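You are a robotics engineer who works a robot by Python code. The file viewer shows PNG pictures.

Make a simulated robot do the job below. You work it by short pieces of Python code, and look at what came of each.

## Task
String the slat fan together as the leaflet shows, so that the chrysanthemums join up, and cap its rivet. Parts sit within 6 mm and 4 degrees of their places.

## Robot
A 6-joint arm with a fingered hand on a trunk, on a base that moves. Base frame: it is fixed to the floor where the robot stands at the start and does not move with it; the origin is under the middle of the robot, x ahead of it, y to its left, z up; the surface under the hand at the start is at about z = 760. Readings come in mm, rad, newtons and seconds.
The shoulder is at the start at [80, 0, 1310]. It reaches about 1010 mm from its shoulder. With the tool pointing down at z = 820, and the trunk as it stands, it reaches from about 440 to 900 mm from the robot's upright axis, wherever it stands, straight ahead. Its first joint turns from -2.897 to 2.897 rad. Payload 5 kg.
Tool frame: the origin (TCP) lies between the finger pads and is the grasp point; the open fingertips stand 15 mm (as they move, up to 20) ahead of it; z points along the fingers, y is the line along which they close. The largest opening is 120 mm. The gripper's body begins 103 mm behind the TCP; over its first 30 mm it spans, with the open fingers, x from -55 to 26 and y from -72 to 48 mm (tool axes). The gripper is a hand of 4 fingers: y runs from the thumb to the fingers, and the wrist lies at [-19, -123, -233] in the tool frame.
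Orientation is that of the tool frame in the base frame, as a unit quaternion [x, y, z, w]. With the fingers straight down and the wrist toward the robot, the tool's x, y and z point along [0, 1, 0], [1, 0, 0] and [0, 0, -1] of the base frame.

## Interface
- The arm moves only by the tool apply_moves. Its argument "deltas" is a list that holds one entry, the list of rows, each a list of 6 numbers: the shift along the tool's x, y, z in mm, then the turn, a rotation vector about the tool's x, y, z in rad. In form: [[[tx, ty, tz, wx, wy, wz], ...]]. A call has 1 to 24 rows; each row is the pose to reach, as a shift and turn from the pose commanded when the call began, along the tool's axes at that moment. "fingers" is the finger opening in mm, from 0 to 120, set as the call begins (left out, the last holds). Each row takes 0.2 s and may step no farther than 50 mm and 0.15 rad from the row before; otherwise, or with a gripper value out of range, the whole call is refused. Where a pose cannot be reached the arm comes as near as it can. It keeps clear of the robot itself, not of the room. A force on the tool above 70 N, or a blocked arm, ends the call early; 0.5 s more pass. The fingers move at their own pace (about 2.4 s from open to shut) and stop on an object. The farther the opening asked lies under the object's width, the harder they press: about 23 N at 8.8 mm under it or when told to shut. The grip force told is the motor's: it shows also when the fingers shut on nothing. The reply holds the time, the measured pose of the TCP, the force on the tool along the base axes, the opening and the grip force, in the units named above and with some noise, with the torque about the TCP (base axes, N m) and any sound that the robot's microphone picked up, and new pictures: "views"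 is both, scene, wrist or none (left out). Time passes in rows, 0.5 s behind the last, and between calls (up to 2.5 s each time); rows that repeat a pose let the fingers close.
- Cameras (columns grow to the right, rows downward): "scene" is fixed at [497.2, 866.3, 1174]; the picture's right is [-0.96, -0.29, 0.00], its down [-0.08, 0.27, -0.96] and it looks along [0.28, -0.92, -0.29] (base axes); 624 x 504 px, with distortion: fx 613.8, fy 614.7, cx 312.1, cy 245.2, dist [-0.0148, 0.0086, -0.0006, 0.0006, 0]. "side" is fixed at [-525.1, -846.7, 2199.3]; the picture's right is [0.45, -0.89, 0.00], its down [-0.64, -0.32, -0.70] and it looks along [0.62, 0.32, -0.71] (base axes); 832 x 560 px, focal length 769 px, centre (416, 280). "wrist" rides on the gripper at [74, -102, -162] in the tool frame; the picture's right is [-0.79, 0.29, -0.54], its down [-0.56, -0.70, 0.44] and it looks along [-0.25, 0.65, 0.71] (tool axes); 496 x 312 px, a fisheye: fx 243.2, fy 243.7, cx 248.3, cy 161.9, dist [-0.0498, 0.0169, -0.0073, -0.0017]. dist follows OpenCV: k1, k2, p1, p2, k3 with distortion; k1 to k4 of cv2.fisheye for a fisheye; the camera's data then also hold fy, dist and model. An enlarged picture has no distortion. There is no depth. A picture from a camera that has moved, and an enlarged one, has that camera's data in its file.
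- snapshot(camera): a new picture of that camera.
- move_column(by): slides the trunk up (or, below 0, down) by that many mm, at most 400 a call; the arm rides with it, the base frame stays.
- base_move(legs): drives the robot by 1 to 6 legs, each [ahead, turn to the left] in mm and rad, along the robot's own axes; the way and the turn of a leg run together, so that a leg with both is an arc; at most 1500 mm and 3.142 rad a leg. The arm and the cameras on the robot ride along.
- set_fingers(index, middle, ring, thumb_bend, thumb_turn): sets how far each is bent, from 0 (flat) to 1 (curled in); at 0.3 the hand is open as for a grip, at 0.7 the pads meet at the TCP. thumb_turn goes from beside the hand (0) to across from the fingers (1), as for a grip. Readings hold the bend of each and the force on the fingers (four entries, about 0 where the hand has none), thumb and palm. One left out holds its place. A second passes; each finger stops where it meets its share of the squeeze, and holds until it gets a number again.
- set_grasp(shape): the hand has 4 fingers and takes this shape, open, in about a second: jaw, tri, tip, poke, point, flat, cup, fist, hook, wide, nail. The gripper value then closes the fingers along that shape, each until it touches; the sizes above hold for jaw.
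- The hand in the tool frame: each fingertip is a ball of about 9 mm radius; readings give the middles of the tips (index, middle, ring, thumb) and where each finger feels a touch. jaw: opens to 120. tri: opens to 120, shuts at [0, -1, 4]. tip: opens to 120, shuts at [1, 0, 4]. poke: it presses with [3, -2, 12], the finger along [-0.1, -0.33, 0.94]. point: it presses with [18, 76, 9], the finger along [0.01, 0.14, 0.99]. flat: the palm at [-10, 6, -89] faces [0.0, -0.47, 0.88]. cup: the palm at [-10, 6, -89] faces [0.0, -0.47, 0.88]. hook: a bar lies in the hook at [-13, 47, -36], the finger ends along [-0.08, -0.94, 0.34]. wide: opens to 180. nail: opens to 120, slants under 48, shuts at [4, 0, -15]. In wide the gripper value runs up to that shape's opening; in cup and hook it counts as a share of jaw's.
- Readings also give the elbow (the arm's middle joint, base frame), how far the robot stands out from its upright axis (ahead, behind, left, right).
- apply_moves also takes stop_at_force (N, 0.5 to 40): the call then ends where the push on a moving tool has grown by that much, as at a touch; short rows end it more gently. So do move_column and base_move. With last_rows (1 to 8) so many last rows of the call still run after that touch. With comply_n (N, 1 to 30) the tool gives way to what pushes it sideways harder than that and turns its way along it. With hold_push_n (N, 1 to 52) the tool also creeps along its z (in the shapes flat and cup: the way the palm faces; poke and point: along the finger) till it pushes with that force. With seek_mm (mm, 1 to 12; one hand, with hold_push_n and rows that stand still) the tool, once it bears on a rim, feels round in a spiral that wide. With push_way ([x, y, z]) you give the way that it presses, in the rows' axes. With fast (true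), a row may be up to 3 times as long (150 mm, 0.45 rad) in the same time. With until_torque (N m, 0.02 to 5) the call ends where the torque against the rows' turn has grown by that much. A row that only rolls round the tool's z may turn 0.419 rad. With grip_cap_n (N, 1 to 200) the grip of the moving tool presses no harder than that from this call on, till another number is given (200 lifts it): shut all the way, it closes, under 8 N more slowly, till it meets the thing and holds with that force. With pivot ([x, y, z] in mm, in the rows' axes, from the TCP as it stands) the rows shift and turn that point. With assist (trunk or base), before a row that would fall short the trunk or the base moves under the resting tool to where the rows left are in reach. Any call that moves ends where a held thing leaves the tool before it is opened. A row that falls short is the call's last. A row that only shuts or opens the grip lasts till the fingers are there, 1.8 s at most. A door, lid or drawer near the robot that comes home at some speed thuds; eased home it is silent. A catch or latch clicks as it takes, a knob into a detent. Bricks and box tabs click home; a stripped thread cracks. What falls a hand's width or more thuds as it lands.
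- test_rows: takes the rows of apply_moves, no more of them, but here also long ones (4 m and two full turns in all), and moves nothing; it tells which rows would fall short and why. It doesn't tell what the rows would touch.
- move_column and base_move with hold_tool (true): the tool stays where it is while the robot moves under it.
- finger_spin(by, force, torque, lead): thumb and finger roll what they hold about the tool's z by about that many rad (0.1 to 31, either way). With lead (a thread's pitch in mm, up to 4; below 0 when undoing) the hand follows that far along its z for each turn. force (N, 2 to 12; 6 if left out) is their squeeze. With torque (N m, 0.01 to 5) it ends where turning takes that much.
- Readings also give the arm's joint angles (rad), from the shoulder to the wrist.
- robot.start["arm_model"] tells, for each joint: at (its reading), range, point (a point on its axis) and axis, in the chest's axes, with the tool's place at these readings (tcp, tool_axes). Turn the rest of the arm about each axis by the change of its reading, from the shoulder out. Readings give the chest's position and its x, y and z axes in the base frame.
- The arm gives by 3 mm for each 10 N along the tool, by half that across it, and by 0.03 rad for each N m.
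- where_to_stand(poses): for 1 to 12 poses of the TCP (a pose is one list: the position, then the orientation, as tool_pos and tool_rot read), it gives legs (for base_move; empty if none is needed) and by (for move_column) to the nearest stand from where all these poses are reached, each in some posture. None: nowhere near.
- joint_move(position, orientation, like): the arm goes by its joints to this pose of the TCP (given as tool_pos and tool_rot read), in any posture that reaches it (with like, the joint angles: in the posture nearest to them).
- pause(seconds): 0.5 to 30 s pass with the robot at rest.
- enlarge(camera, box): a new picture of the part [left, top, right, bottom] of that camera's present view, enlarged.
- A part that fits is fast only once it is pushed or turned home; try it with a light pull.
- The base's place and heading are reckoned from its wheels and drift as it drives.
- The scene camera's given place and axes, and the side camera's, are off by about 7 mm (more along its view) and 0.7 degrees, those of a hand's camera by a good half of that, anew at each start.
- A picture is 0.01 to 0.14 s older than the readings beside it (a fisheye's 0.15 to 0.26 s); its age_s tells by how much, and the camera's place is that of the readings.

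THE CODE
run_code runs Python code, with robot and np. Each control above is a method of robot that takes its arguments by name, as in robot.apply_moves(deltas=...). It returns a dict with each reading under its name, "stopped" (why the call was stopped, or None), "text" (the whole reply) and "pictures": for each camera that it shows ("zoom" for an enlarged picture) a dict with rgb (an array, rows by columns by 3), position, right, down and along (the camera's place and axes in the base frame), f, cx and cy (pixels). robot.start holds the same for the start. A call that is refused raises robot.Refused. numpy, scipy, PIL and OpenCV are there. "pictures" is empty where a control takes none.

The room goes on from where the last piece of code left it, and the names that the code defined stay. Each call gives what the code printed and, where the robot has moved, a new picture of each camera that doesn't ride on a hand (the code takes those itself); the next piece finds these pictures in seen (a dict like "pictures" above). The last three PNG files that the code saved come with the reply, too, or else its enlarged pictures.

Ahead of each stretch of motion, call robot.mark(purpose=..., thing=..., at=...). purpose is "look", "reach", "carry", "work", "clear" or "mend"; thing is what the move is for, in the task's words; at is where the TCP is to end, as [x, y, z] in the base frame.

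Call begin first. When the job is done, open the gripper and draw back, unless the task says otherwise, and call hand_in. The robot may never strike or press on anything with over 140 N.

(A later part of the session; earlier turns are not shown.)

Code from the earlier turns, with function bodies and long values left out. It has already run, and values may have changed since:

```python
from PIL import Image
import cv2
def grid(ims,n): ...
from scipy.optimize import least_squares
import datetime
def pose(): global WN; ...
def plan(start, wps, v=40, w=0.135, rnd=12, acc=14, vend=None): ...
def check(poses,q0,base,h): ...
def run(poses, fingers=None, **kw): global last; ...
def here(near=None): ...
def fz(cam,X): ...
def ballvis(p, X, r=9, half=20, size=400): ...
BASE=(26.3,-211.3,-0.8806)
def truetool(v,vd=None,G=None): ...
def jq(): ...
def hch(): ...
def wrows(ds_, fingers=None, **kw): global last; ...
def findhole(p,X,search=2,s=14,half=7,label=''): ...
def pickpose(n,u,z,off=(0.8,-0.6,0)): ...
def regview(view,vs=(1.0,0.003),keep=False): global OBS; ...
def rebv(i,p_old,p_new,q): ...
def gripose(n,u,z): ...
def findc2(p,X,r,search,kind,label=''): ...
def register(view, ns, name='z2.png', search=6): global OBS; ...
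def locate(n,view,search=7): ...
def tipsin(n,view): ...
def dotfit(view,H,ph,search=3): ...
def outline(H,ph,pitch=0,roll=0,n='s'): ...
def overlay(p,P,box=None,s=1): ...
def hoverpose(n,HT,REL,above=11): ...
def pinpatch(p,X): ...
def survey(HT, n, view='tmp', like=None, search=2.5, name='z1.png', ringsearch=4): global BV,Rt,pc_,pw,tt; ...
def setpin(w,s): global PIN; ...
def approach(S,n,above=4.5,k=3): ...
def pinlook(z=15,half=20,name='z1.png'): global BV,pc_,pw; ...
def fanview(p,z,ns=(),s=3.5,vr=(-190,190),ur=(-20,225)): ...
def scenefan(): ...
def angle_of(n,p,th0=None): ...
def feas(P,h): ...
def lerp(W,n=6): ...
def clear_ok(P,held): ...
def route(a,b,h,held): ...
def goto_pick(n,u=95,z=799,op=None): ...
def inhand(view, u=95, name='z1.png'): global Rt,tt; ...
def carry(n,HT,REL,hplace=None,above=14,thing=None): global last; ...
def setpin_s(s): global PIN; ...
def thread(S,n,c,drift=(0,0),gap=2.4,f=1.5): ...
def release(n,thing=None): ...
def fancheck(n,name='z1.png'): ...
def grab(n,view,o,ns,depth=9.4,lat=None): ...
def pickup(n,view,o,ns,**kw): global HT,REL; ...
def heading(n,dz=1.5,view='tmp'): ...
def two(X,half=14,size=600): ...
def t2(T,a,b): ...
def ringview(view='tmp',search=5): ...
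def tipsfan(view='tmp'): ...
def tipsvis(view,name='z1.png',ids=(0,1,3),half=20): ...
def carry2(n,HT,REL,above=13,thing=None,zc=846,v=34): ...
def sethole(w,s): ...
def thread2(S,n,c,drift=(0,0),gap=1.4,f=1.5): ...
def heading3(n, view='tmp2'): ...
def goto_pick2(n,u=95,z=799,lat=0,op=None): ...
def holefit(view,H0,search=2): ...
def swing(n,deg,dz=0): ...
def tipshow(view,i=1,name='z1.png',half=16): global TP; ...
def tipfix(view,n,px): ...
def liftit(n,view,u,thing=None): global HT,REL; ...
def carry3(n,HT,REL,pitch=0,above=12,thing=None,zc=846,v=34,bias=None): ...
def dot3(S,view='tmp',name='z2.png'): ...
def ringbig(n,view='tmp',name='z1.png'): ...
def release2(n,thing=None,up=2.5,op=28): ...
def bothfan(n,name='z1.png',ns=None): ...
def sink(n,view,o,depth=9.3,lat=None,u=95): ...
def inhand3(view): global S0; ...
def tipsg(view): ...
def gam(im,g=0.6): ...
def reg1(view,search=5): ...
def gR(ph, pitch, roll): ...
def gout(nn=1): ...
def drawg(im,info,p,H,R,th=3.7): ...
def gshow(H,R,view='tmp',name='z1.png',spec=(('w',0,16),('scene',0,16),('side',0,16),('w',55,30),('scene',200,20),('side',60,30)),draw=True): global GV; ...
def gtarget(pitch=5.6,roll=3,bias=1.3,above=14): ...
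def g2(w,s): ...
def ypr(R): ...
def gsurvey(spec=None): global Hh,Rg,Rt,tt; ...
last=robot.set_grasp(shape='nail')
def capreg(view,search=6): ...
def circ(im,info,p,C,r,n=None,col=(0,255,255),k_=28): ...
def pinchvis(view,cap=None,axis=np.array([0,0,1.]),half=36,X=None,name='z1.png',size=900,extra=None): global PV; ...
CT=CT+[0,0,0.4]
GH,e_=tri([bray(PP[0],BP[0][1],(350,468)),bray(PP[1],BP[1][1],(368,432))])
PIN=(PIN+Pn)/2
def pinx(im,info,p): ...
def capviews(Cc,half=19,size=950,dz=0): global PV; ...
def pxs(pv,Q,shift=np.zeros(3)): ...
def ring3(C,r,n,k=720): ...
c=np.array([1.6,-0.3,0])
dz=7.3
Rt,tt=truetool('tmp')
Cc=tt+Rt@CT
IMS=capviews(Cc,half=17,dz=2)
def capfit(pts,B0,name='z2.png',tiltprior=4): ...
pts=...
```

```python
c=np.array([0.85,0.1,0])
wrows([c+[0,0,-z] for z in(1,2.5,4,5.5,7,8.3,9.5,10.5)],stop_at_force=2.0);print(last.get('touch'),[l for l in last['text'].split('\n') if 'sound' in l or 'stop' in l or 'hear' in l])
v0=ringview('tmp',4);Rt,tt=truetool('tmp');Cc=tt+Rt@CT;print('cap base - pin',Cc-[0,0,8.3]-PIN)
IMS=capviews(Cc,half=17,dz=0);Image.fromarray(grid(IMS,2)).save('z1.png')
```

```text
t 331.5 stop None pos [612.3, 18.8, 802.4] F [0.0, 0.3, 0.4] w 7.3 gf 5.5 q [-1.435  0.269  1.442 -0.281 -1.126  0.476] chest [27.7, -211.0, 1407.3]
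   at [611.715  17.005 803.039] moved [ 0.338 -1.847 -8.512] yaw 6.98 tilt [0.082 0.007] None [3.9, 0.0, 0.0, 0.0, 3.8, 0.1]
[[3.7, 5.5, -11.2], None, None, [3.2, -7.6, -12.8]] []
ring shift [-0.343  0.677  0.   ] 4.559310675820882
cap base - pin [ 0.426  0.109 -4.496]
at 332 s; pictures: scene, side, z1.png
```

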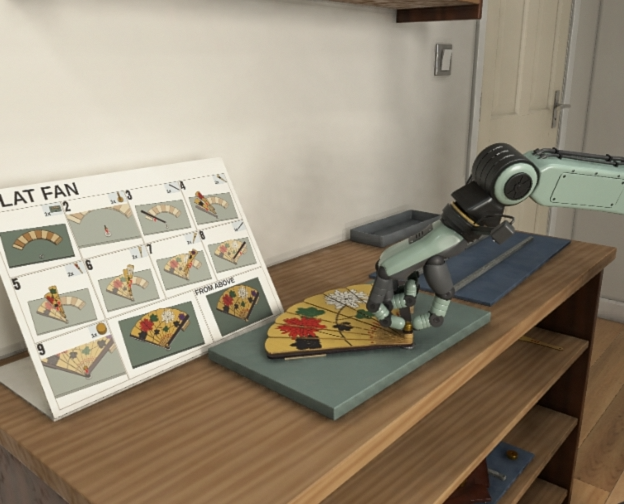

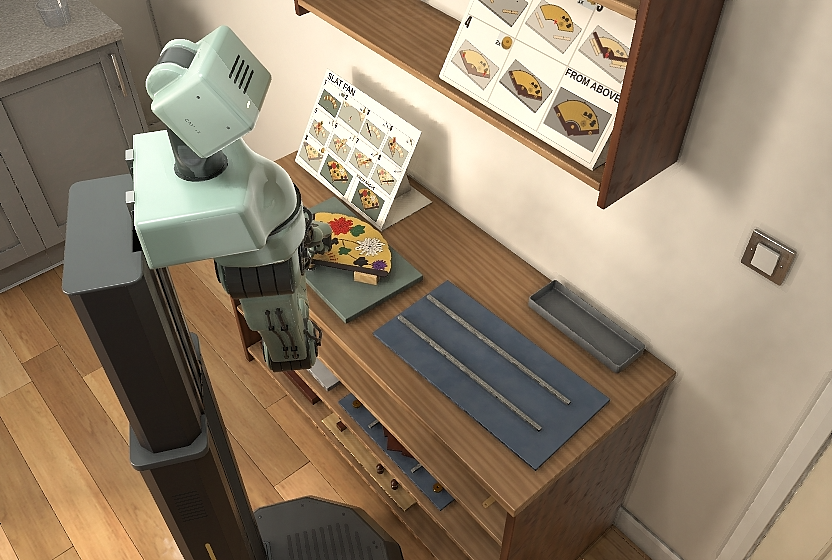

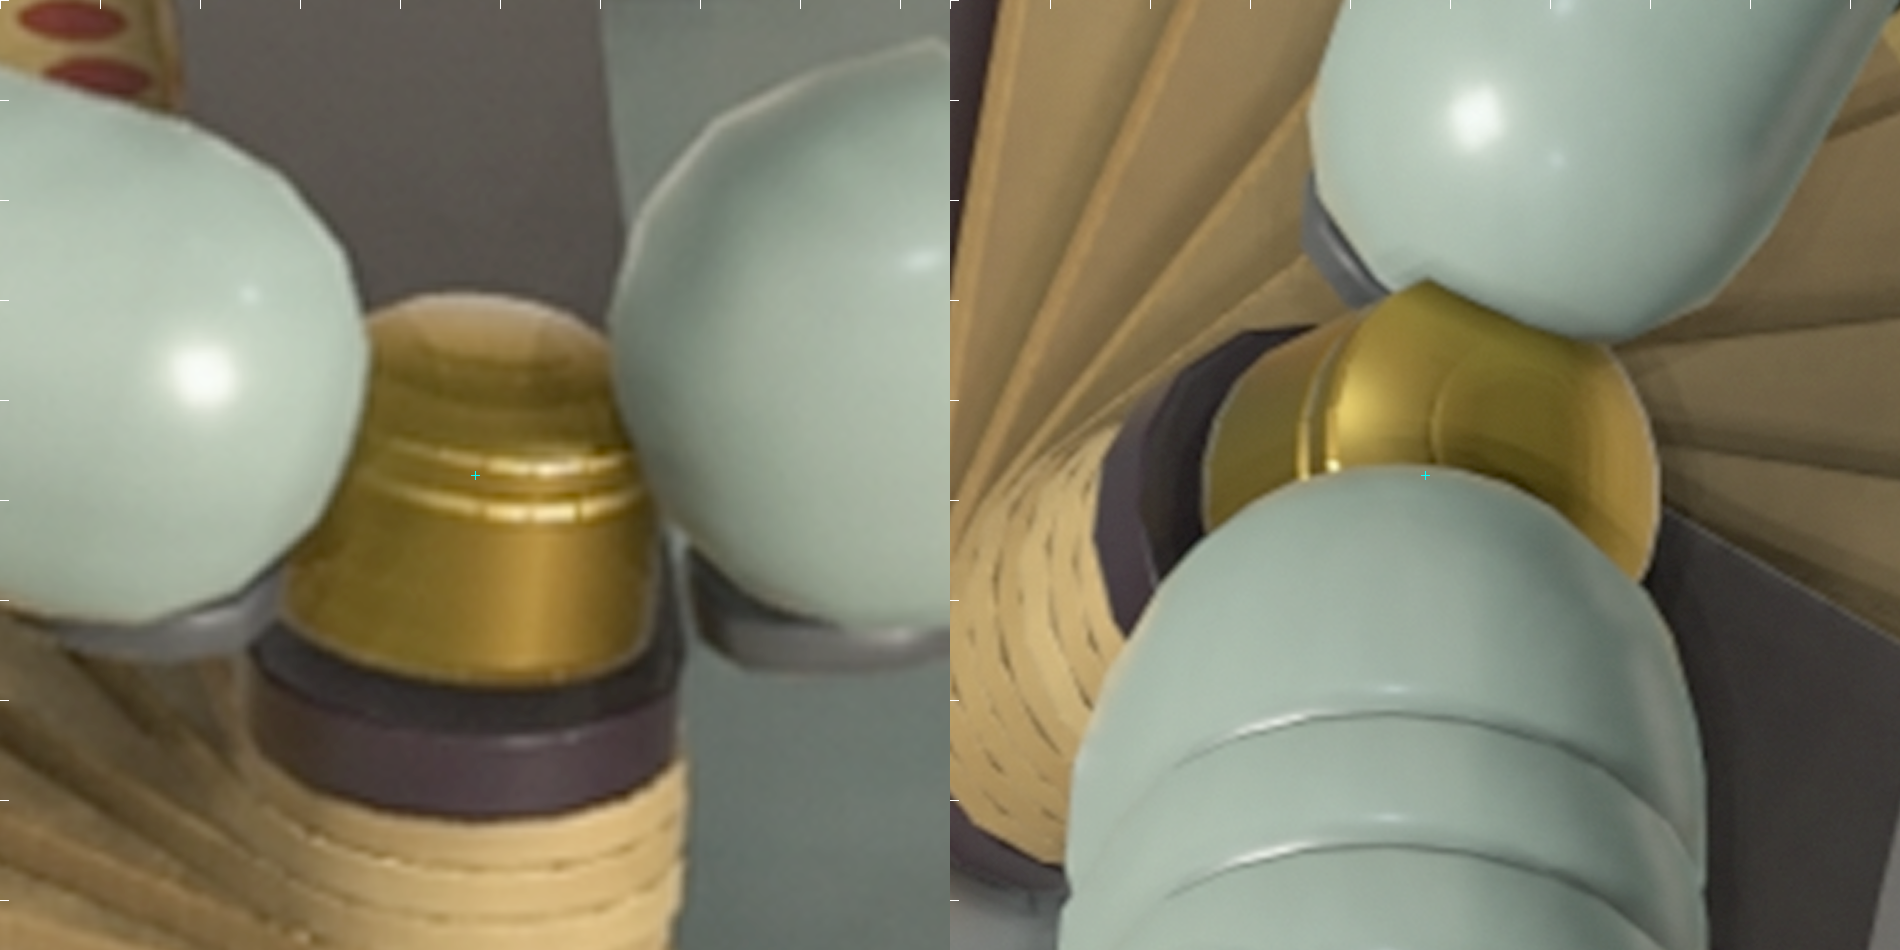

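```python
R,t=pose();robot.mark(purpose='work',thing='rivet cap',at=[float(t[0]),float(t[1]),float(t[2]-3)])
wrows([(0,0,-z) for z in(0.8,1.6,2.4,3.2,4.0)],stop_at_force=5.0);print(last['text'])
v0=ringview('tmp',4);Rt,tt=truetool('tmp');Cc=tt+Rt@CT;print('cap base - pin',Cc-[0,0,8.3]-PIN)
IMS=capviews(PIN+[0,0,2],half=17,dz=0);Image.fromarray(grid(IMS,2)).save('z1.png')
```

```text
t 333.3 stop stopped in row 5: the force on the tool changed by as much as was asked; the commanded pose now lies on the row's line, as far along as the tool got pos [611.3, 18.3, 800.2] F [-1.0, -1.7, 2.3] w 7.8 gf 5.1 q [-1.436  0.271  1.435 -0.281 -1.121  0.478] chest [27.0, -211.2, 1407.3]
   at [612.331  18.433 801.058] moved [ 0.616  1.428 -1.981] yaw 6.94 tilt [0.066 0.149] None [4.7, 0.1, 0.1, 0.0, 5.7, 0.0]
time: 333.3
tool_pos: [611.3, 18.3, 800.2]
tool_rot: [0.662, 0.75, 0.001, -0.001]
wrist_force: [-1.0, -1.7, 2.3]
wrist_torque: [0.02, -0.01, -0.02]
gripper_width: 7.8
gripper_force: 5.1
shape: nail
bend: [0.74, 1.0, 1.0, 0.48, 1.0]
finger forces: [4.7, 0.1, 0.1, 0.0, 5.7, 0.0]
fingertips: [[5.3, 11.1, -15.1], [-10.9, -3.7, -66.8], [-33.2, -5.7, -75.9], [2.5, -15.9, -15.4]]
touch: [[2.7, 4.6, -12.1], -, -, [3.0, -8.0, -13.9]]
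joint angles: [-1.436, 0.271, 0.0, 1.435, -0.281, -1.121, 0.478]
elbow: [201.1, -197.0, 1026.9]
joints allow a turn about the tool's z of: [1.571, -1.92]
trunk travel left (down, up): [-687.0, 153.0]
robot x, y, heading: [25.6, -214.6, -0.88]
stands out: [296.0, 296.0, 660.0, 338.0]
chest position: [27.0, -211.2, 1407.3]
chest axes: [[0.6364, -0.7714, 0.0001], [0.7714, 0.6364, 0.0003], [-0.0003, 0.0, 1.0]]
heard: snap
stopped in row 5: the force on the tool changed by as much as was asked; the commanded pose now lies on the row's line, as far along as the tool got
ring shift [-0.601  0.063  0.   ] 4.6005236327087395
cap base - pin [ 0.79   0.887 -6.47 ]
at 333 s; pictures: scene, side, z1.png
```

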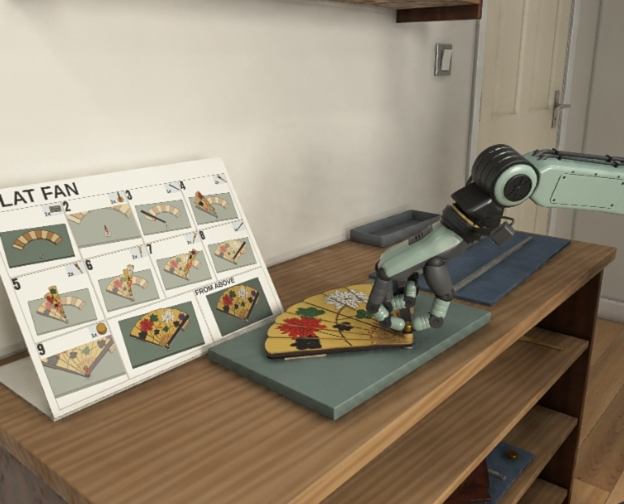

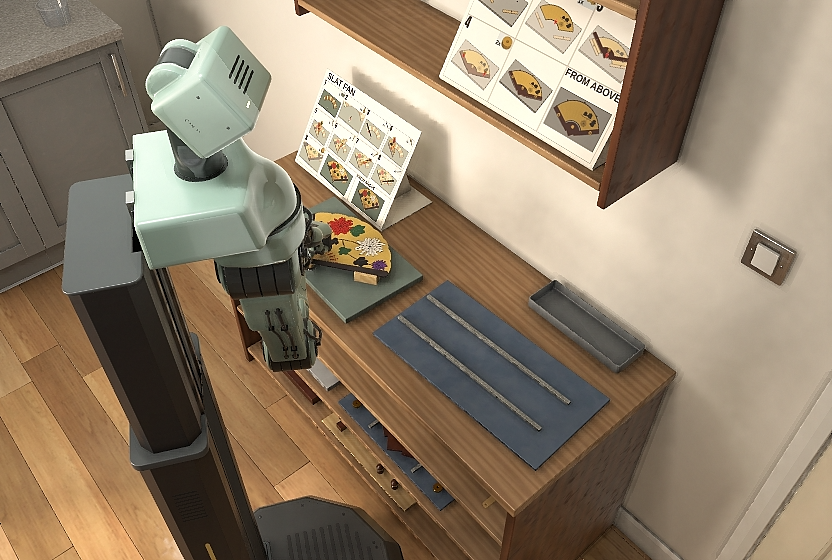

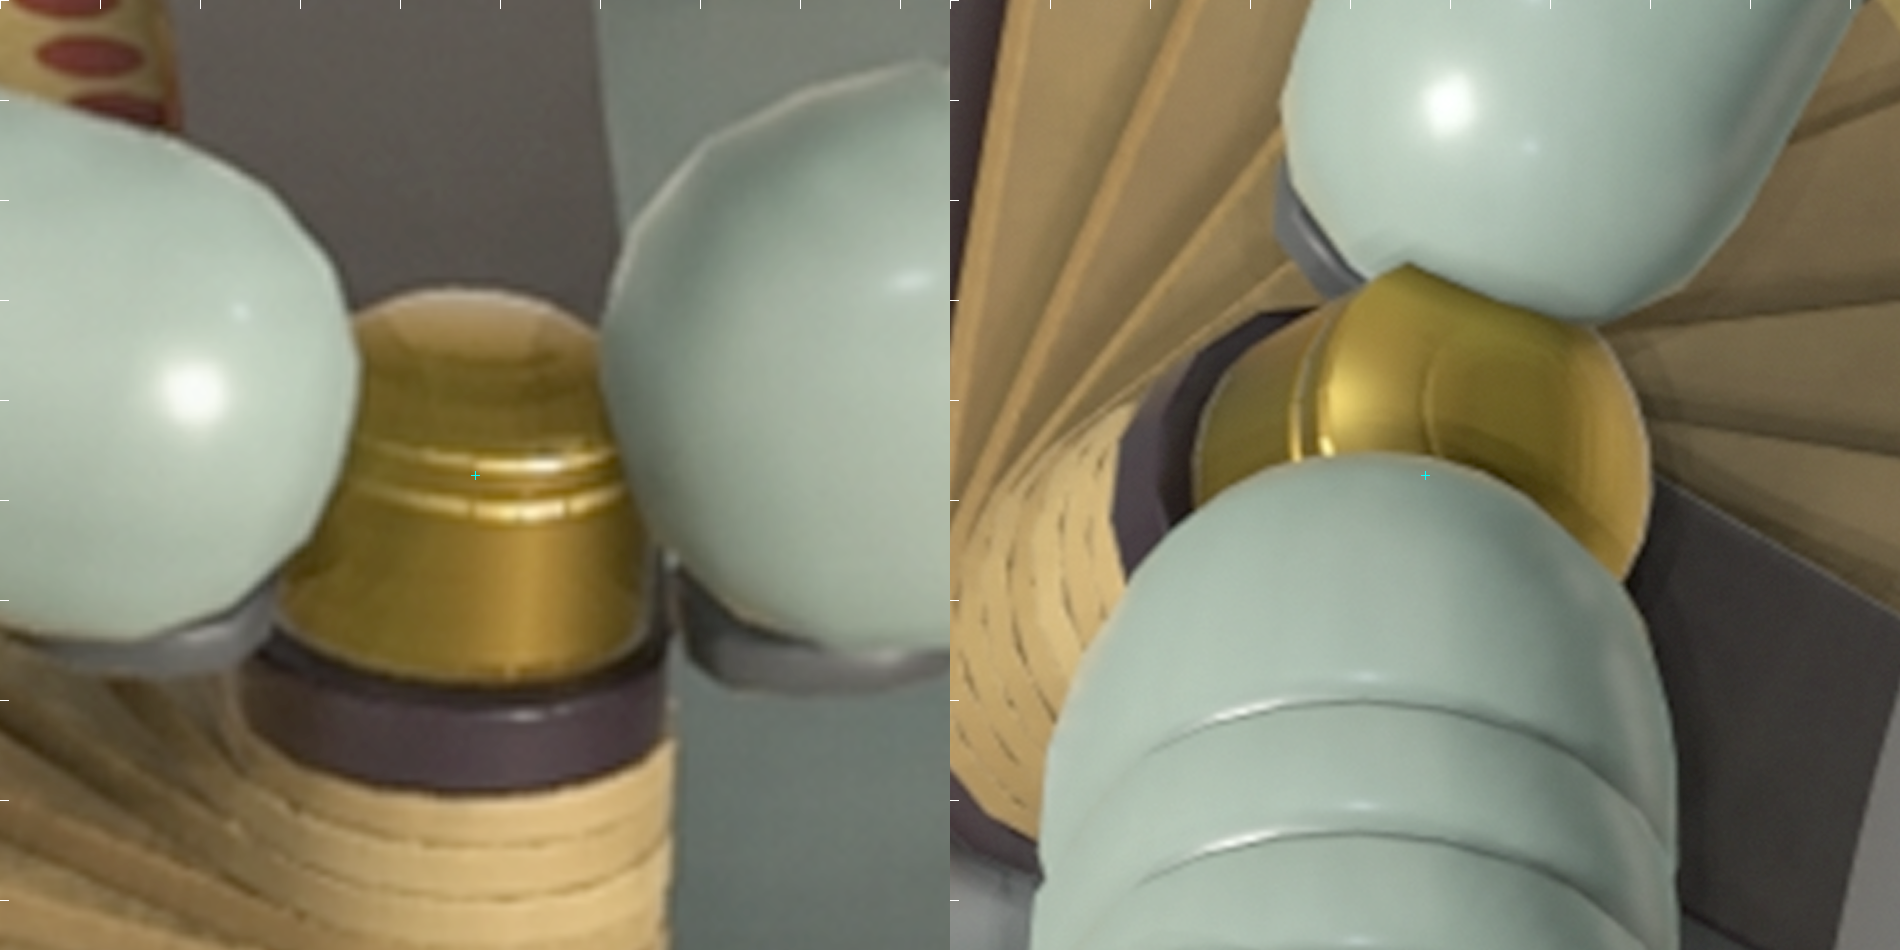

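```python
def hubshot():
    X=np.r_[PIN[:2],800];p=fz('scene',X);im,info=ballvis(p,X,0,27,900);return gam(im,0.7)
A0=hubshot()
wrows([(0,0,1.0),(0,0,2.0),(0,0,2.4)]);print(last.get('touch'),[l for l in last['text'].split('\n') if 'heard' in l])
A1=hubshot()
im=np.ascontiguousarray(np.hstack([A0,A1]))
for y in range(50,900,50): im[y,::6]=(0,255,255)
Image.fromarray(im).save('z1.png')
```

```text
t 334.1 stop None pos [611.3, 18.4, 803.1] F [0.8, 0.9, 4.7] w 7.5 gf 4.6 q [-1.436  0.271  1.445 -0.281 -1.129  0.476] chest [26.9, -211.4, 1407.4]
   at [611.489  16.765 804.468] moved [-0.842 -1.668  3.409] yaw 6.90 tilt [0.137 0.08 ] None [5.5, 0.0, 0.1, 0.0, 4.6, 0.0]
[[1.2, 5.1, -7.8], None, None, [1.2, -7.8, -9.0]] ['heard: snap']
at 334 s; pictures: scene, side, z1.png
```

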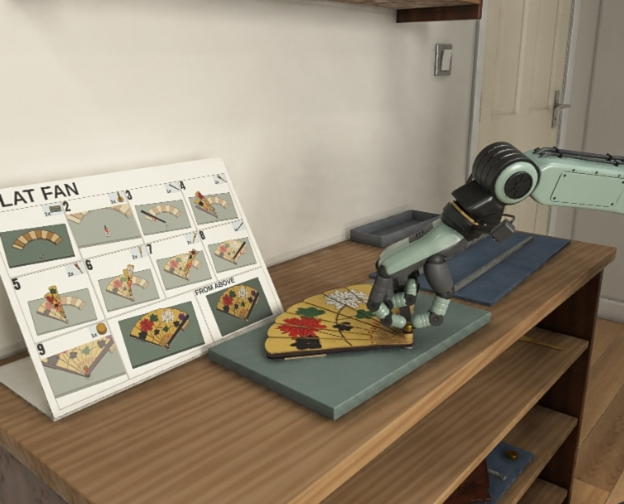

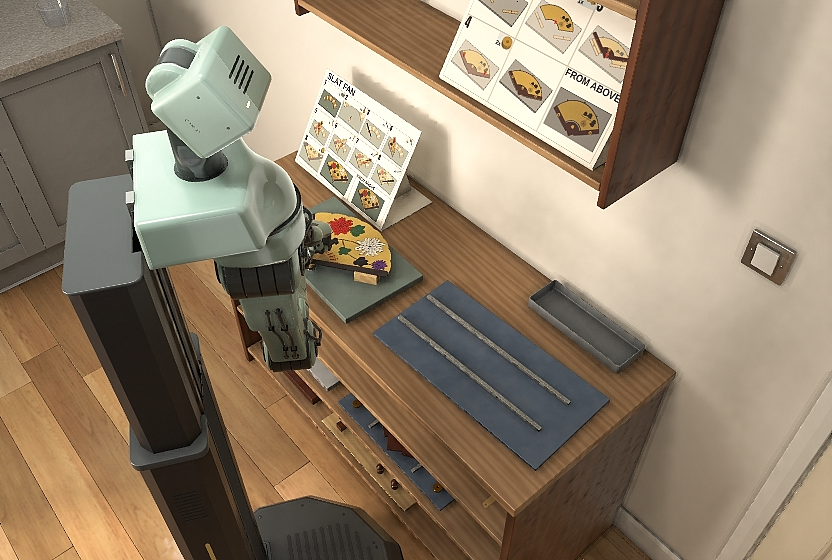

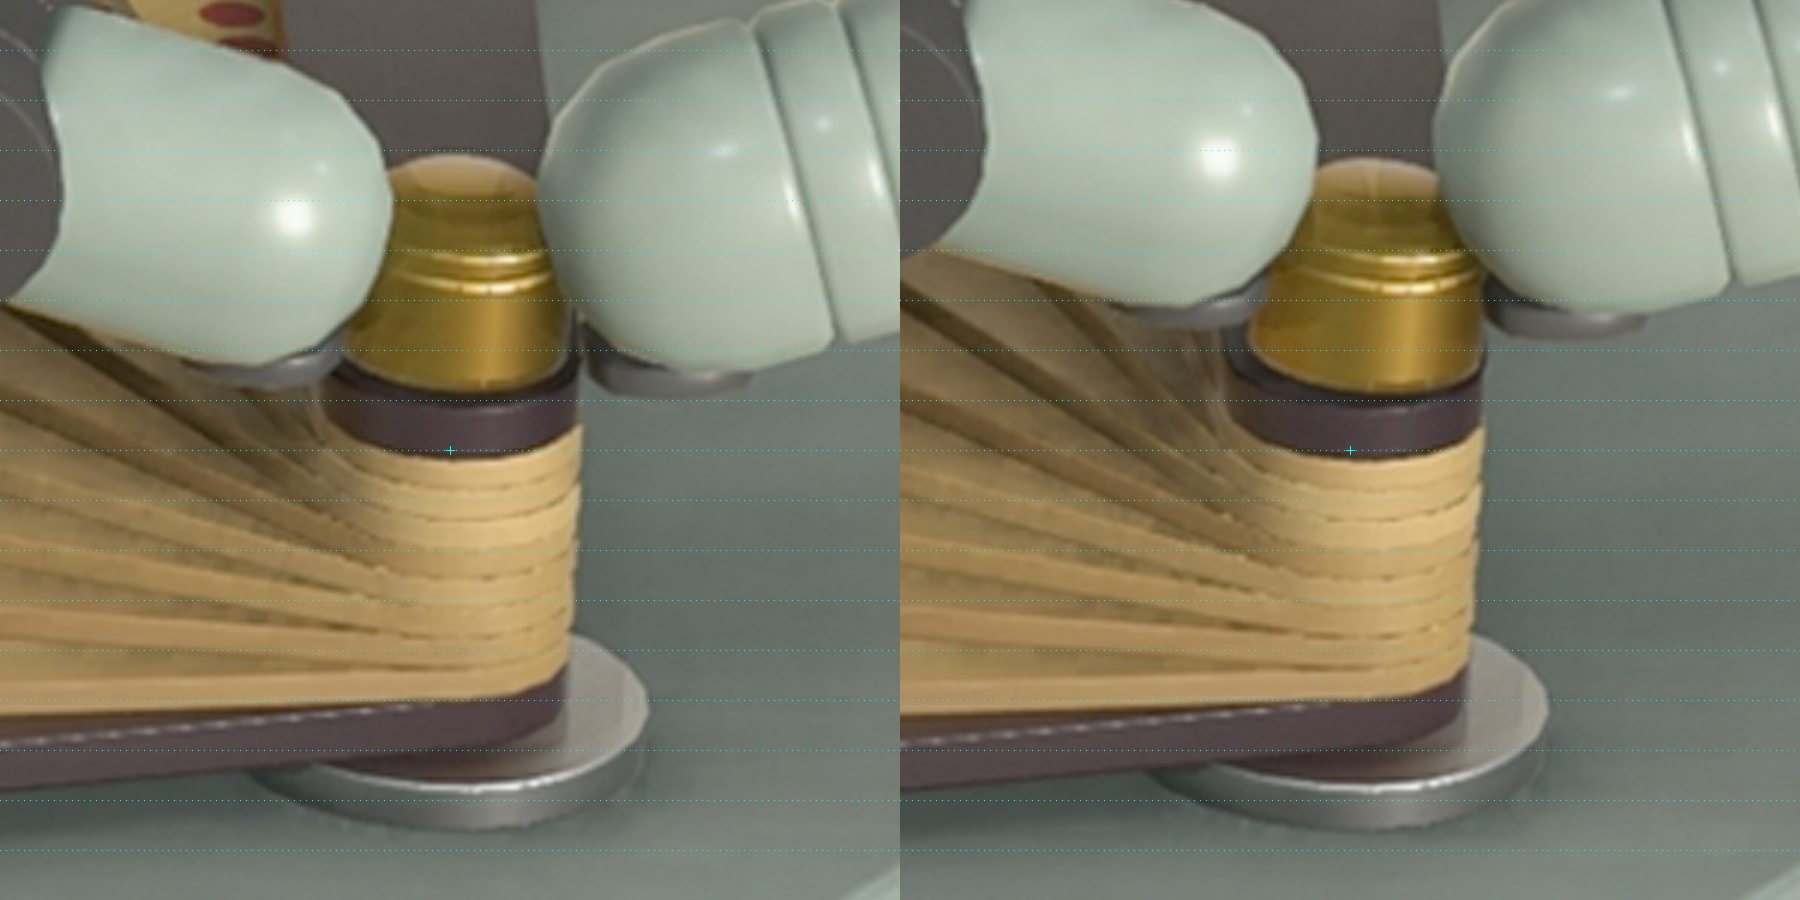

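```python
wrows([(0,0,0)]*7,grip_cap_n=11,hold_push_n=12);print(last.get('touch'),last['fingertips']);print([l for l in last['text'].split('\n') if 'heard' in l or 'push' in l or 'stop' in l])
A2=hubshot()
im=np.ascontiguousarray(np.hstack([A1,A2]))
for y in range(50,900,50): im[y,::6]=(0,255,255)
Image.fromarray(im).save('z1.png')
```

```text
t 335.6 stop None pos [611.6, 18.8, 802.7] F [-1.5, -0.3, 11.0] w 7.5 gf 11.0 q [-1.436  0.271  1.442 -0.281 -1.122  0.478] chest [26.0, -212.7, 1408.8]
   at [610.85   18.555 803.383] moved [-0.639  1.79  -1.085] yaw 6.83 tilt [0.292 0.16 ] [-0.83, -0.38, 10.14] [11.1, 0.0, 0.1, 0.0, 12.2, 0.1]
[[1.0, 4.1, -9.7], None, None, [0.7, -8.7, -8.2]] [[5.3, 11.1, -15.1], [-11.5, -2.1, -69.0], [-33.3, -5.2, -77.1], [3.1, -15.2, -17.6]]
[]
at 336 s; pictures: scene, side, z1.png
```

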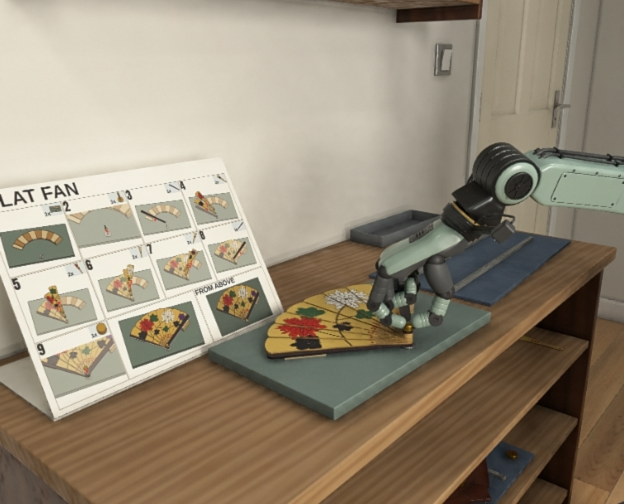

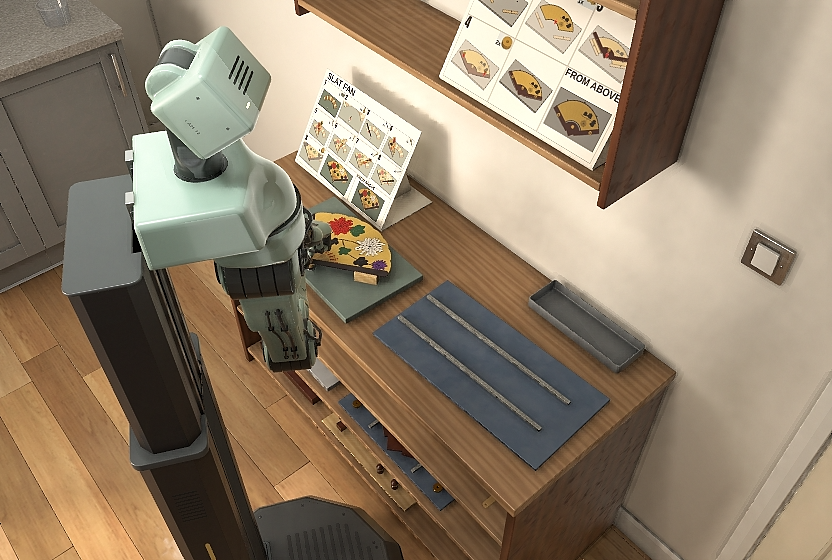

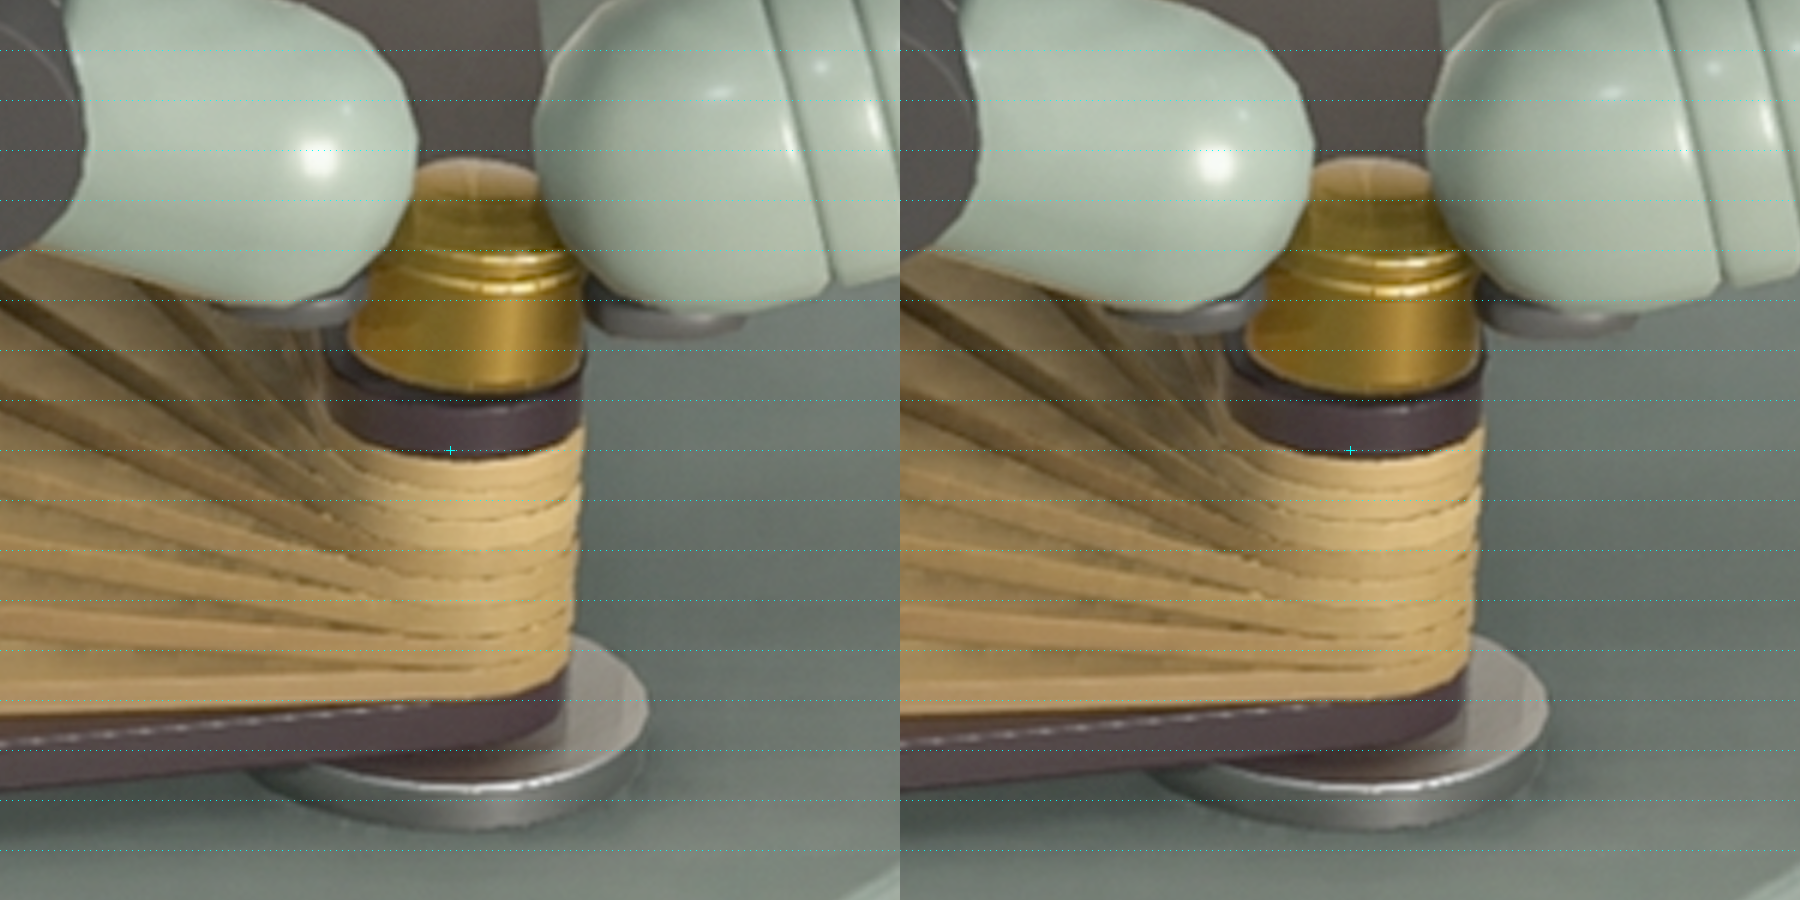

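```python
h0=here();gE=np.r_[h0[0]-45,h0[1]-190,915,h0[3]]
robot.mark(purpose='clear',thing='rivet cap',at=[float(x) for x in gE[:3]])
wrows([(0,0,2),(0,0,3.5),(0,0,6),(0,0,14),(0,0,28),(0,-4,42)],fingers=26,grip_cap_n=200);print([l for l in last['text'].split('\n') if 'heard' in l])
h0=here();ps=plan(h0,[gE],rnd=0);c=check(ps,jq(),BASE,hch());print(len(ps),c)
if c['margin']>0 and c['err']<1e-3: run(ps,fingers=90)
print([l for l in last['text'].split('\n') if 'heard' in l])
A3=hubshot();X=np.r_[PIN[:2],803]
Image.fromarray(np.hstack([A3,gam(ballvis(fz('side',X),X,0,27,900)[0],0.7)])).save('z2.png')
bothfan('s5','z1.png',ns=[])
```

```text
t 337.3 stop None pos [612.2, 14.5, 838.3] F [0.0, 0.2, 0.7] w 26.7 gf 0.1 q [-1.428  0.272  1.545 -0.264 -1.227  0.436] chest [26.6, -212.2, 1408.1]
   at [612.062  12.563 838.738] moved [ 1.212 -5.993 35.355] yaw 6.93 tilt [-0.025  0.095] None [0.0, 0.1, 0.0, 0.0, 0.0, 0.0]
[]
8 {'margin': np.float64(0.51), 'elbow': np.float64(1.58), 'err': np.float64(0.0), 'q': array([-1.062,  0.064,  0.   ,  2.054, -0.037, -1.473,  0.053])}
t 339.4 stop None pos [566.8, -169.5, 915.0] F [0.1, -0.4, 0.1] w 89.9 gf 0.1 q [-1.07   0.063  2.054 -0.044 -1.468  0.052] chest [26.6, -212.1, 1408.1]
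   at [ 564.329 -170.254  914.084] yaw 7.02 tilt [ 0.248 -0.293]
[]
at 339 s; pictures: scene, side, z2.png, z1.png
```

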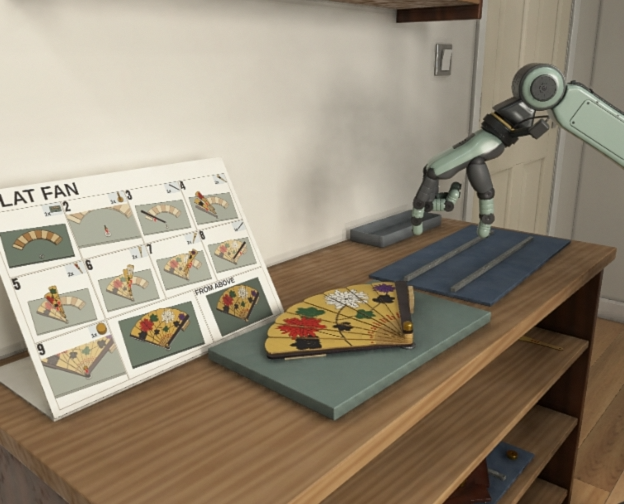

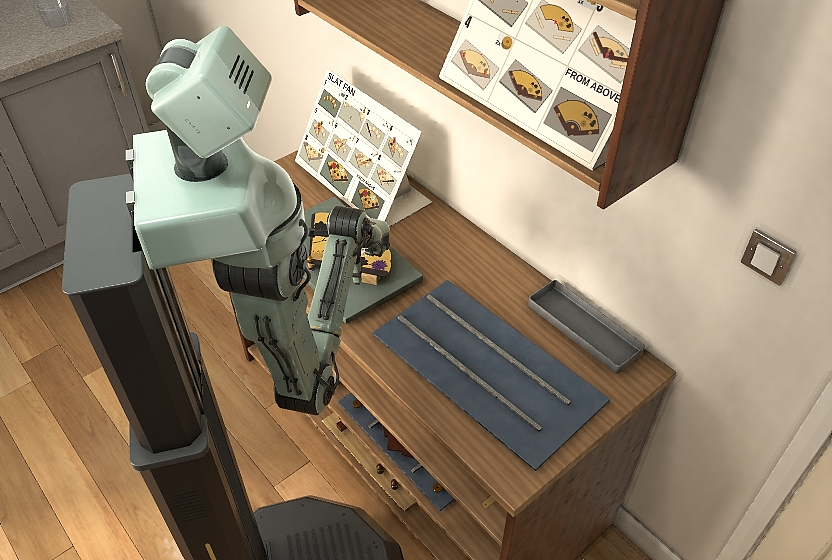

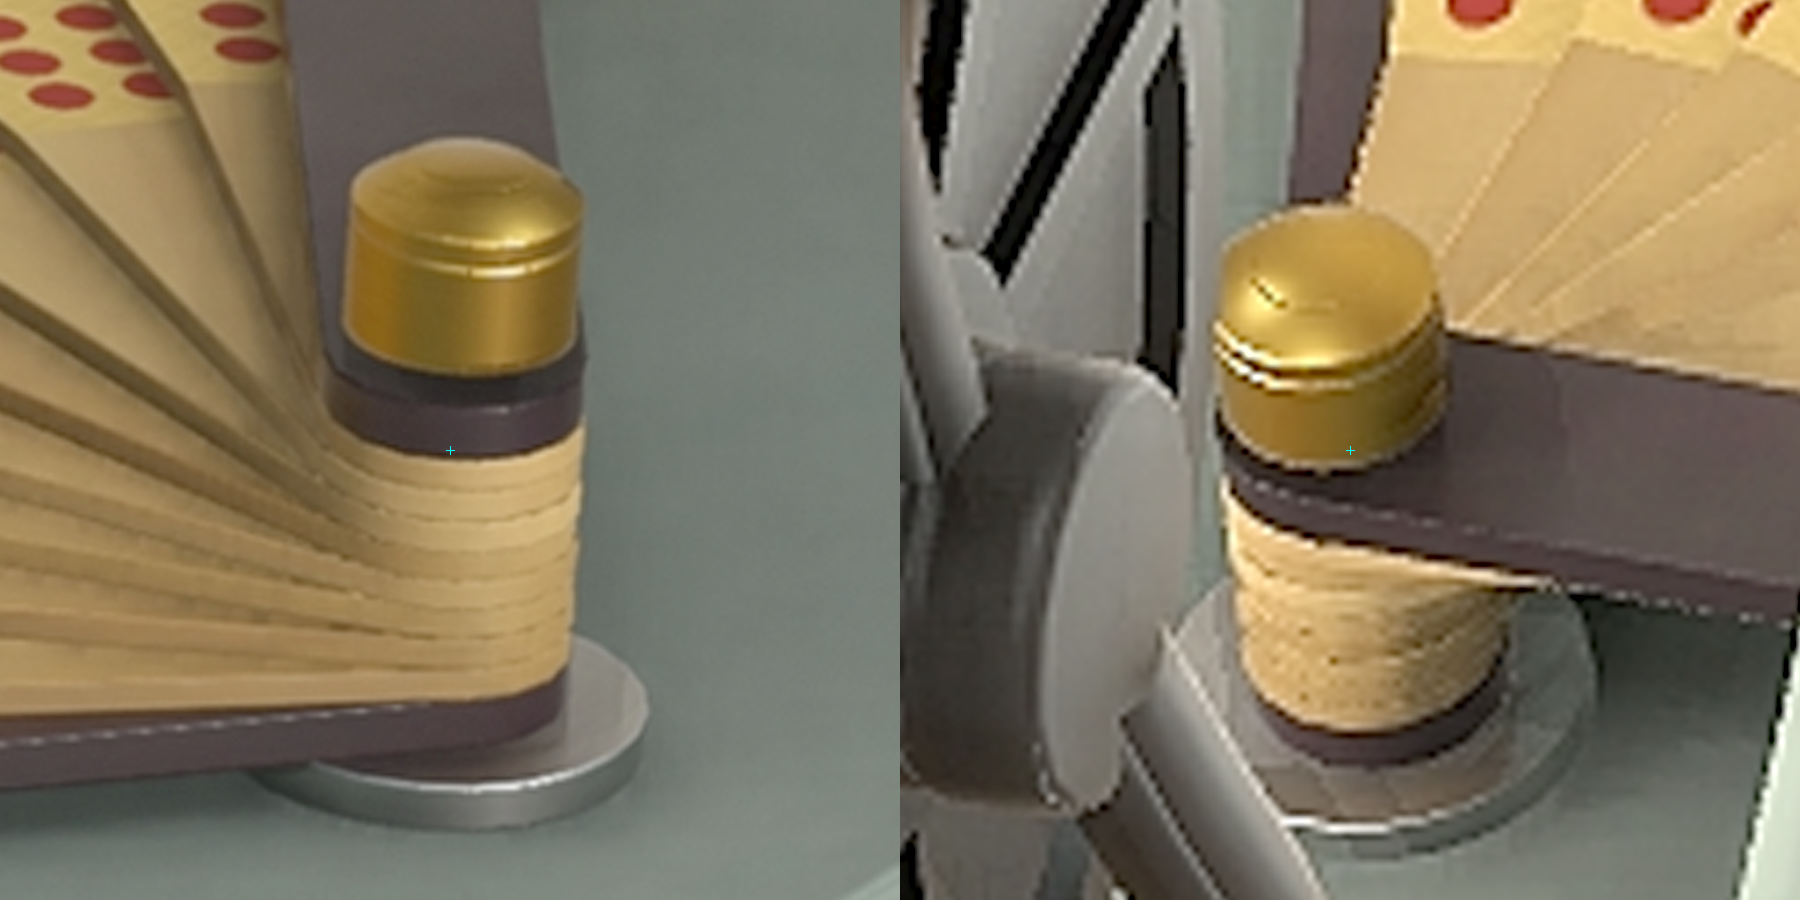

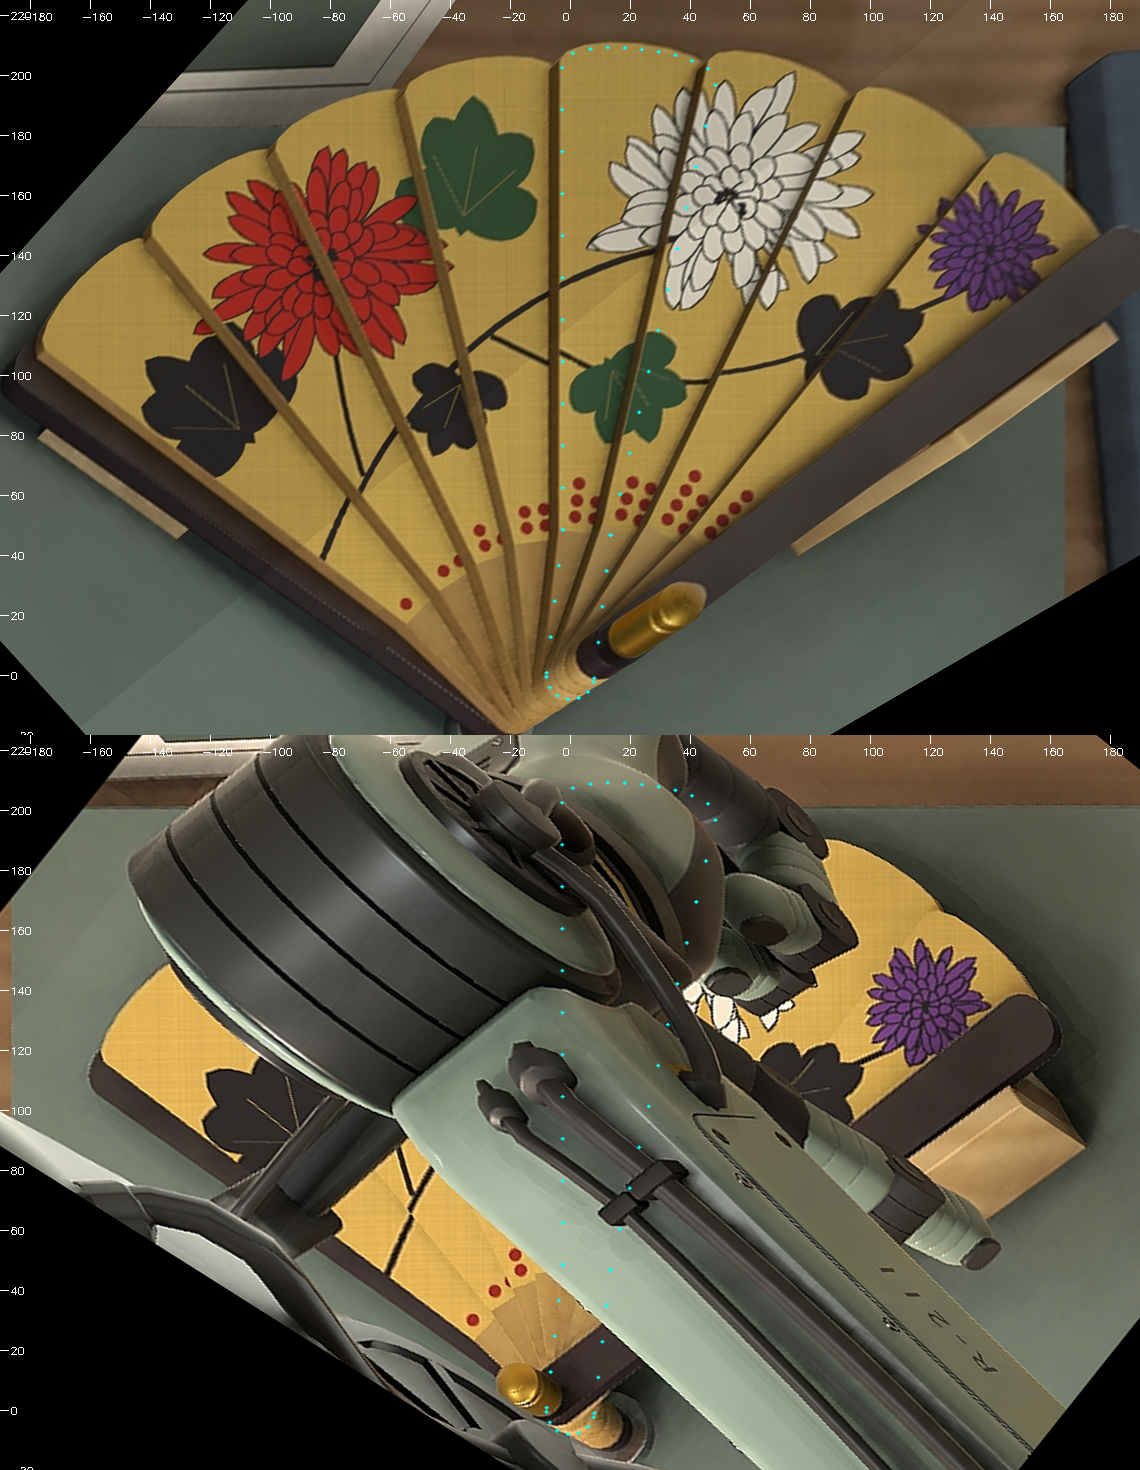

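```python
Anow=hubshot()
have=[k for k in ['A0','A1','A2','A3'] if k in globals()]
print(have)
ims_=[globals()[k] for k in have[-2:]]+[Anow]
Image.fromarray(np.hstack([np.asarray(i) for i in ims_])).save('z1.png')
Image.fromarray(robot.snapshot(camera='scene')['pictures']['scene']['rgb']).save('z2.png')
print(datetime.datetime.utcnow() if hasattr(datetime,'datetime') else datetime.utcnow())
```

```text
['A0', 'A1', 'A2', 'A3']
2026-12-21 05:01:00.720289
at 339 s; pictures: z2.png
```

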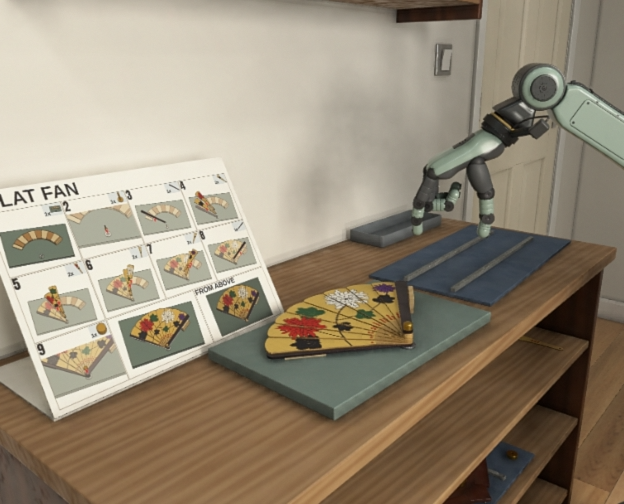

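View z1.png

```text
The path z1.png is not an absolute path, it should start with `/`. Maybe you meant /z1.png?
```

```python
import os
print(os.getcwd(),[np.asarray(globals()[k]).shape for k in have],Anow.shape)
row=np.hstack([cv2.resize(np.asarray(i),(600,600),interpolation=cv2.INTER_AREA) for i in [A0,A1,A2]])
row2=np.hstack([cv2.resize(np.asarray(i),(600,600),interpolation=cv2.INTER_AREA) for i in [A3,Anow,Anow]])
Image.fromarray(np.vstack([row,row2])).save('z3.png')
```

```text
/workdir/runs/start0 [(900, 900, 3), (900, 900, 3), (900, 900, 3), (900, 900, 3)] (900, 900, 3)
at 339 s; pictures: z3.png
```

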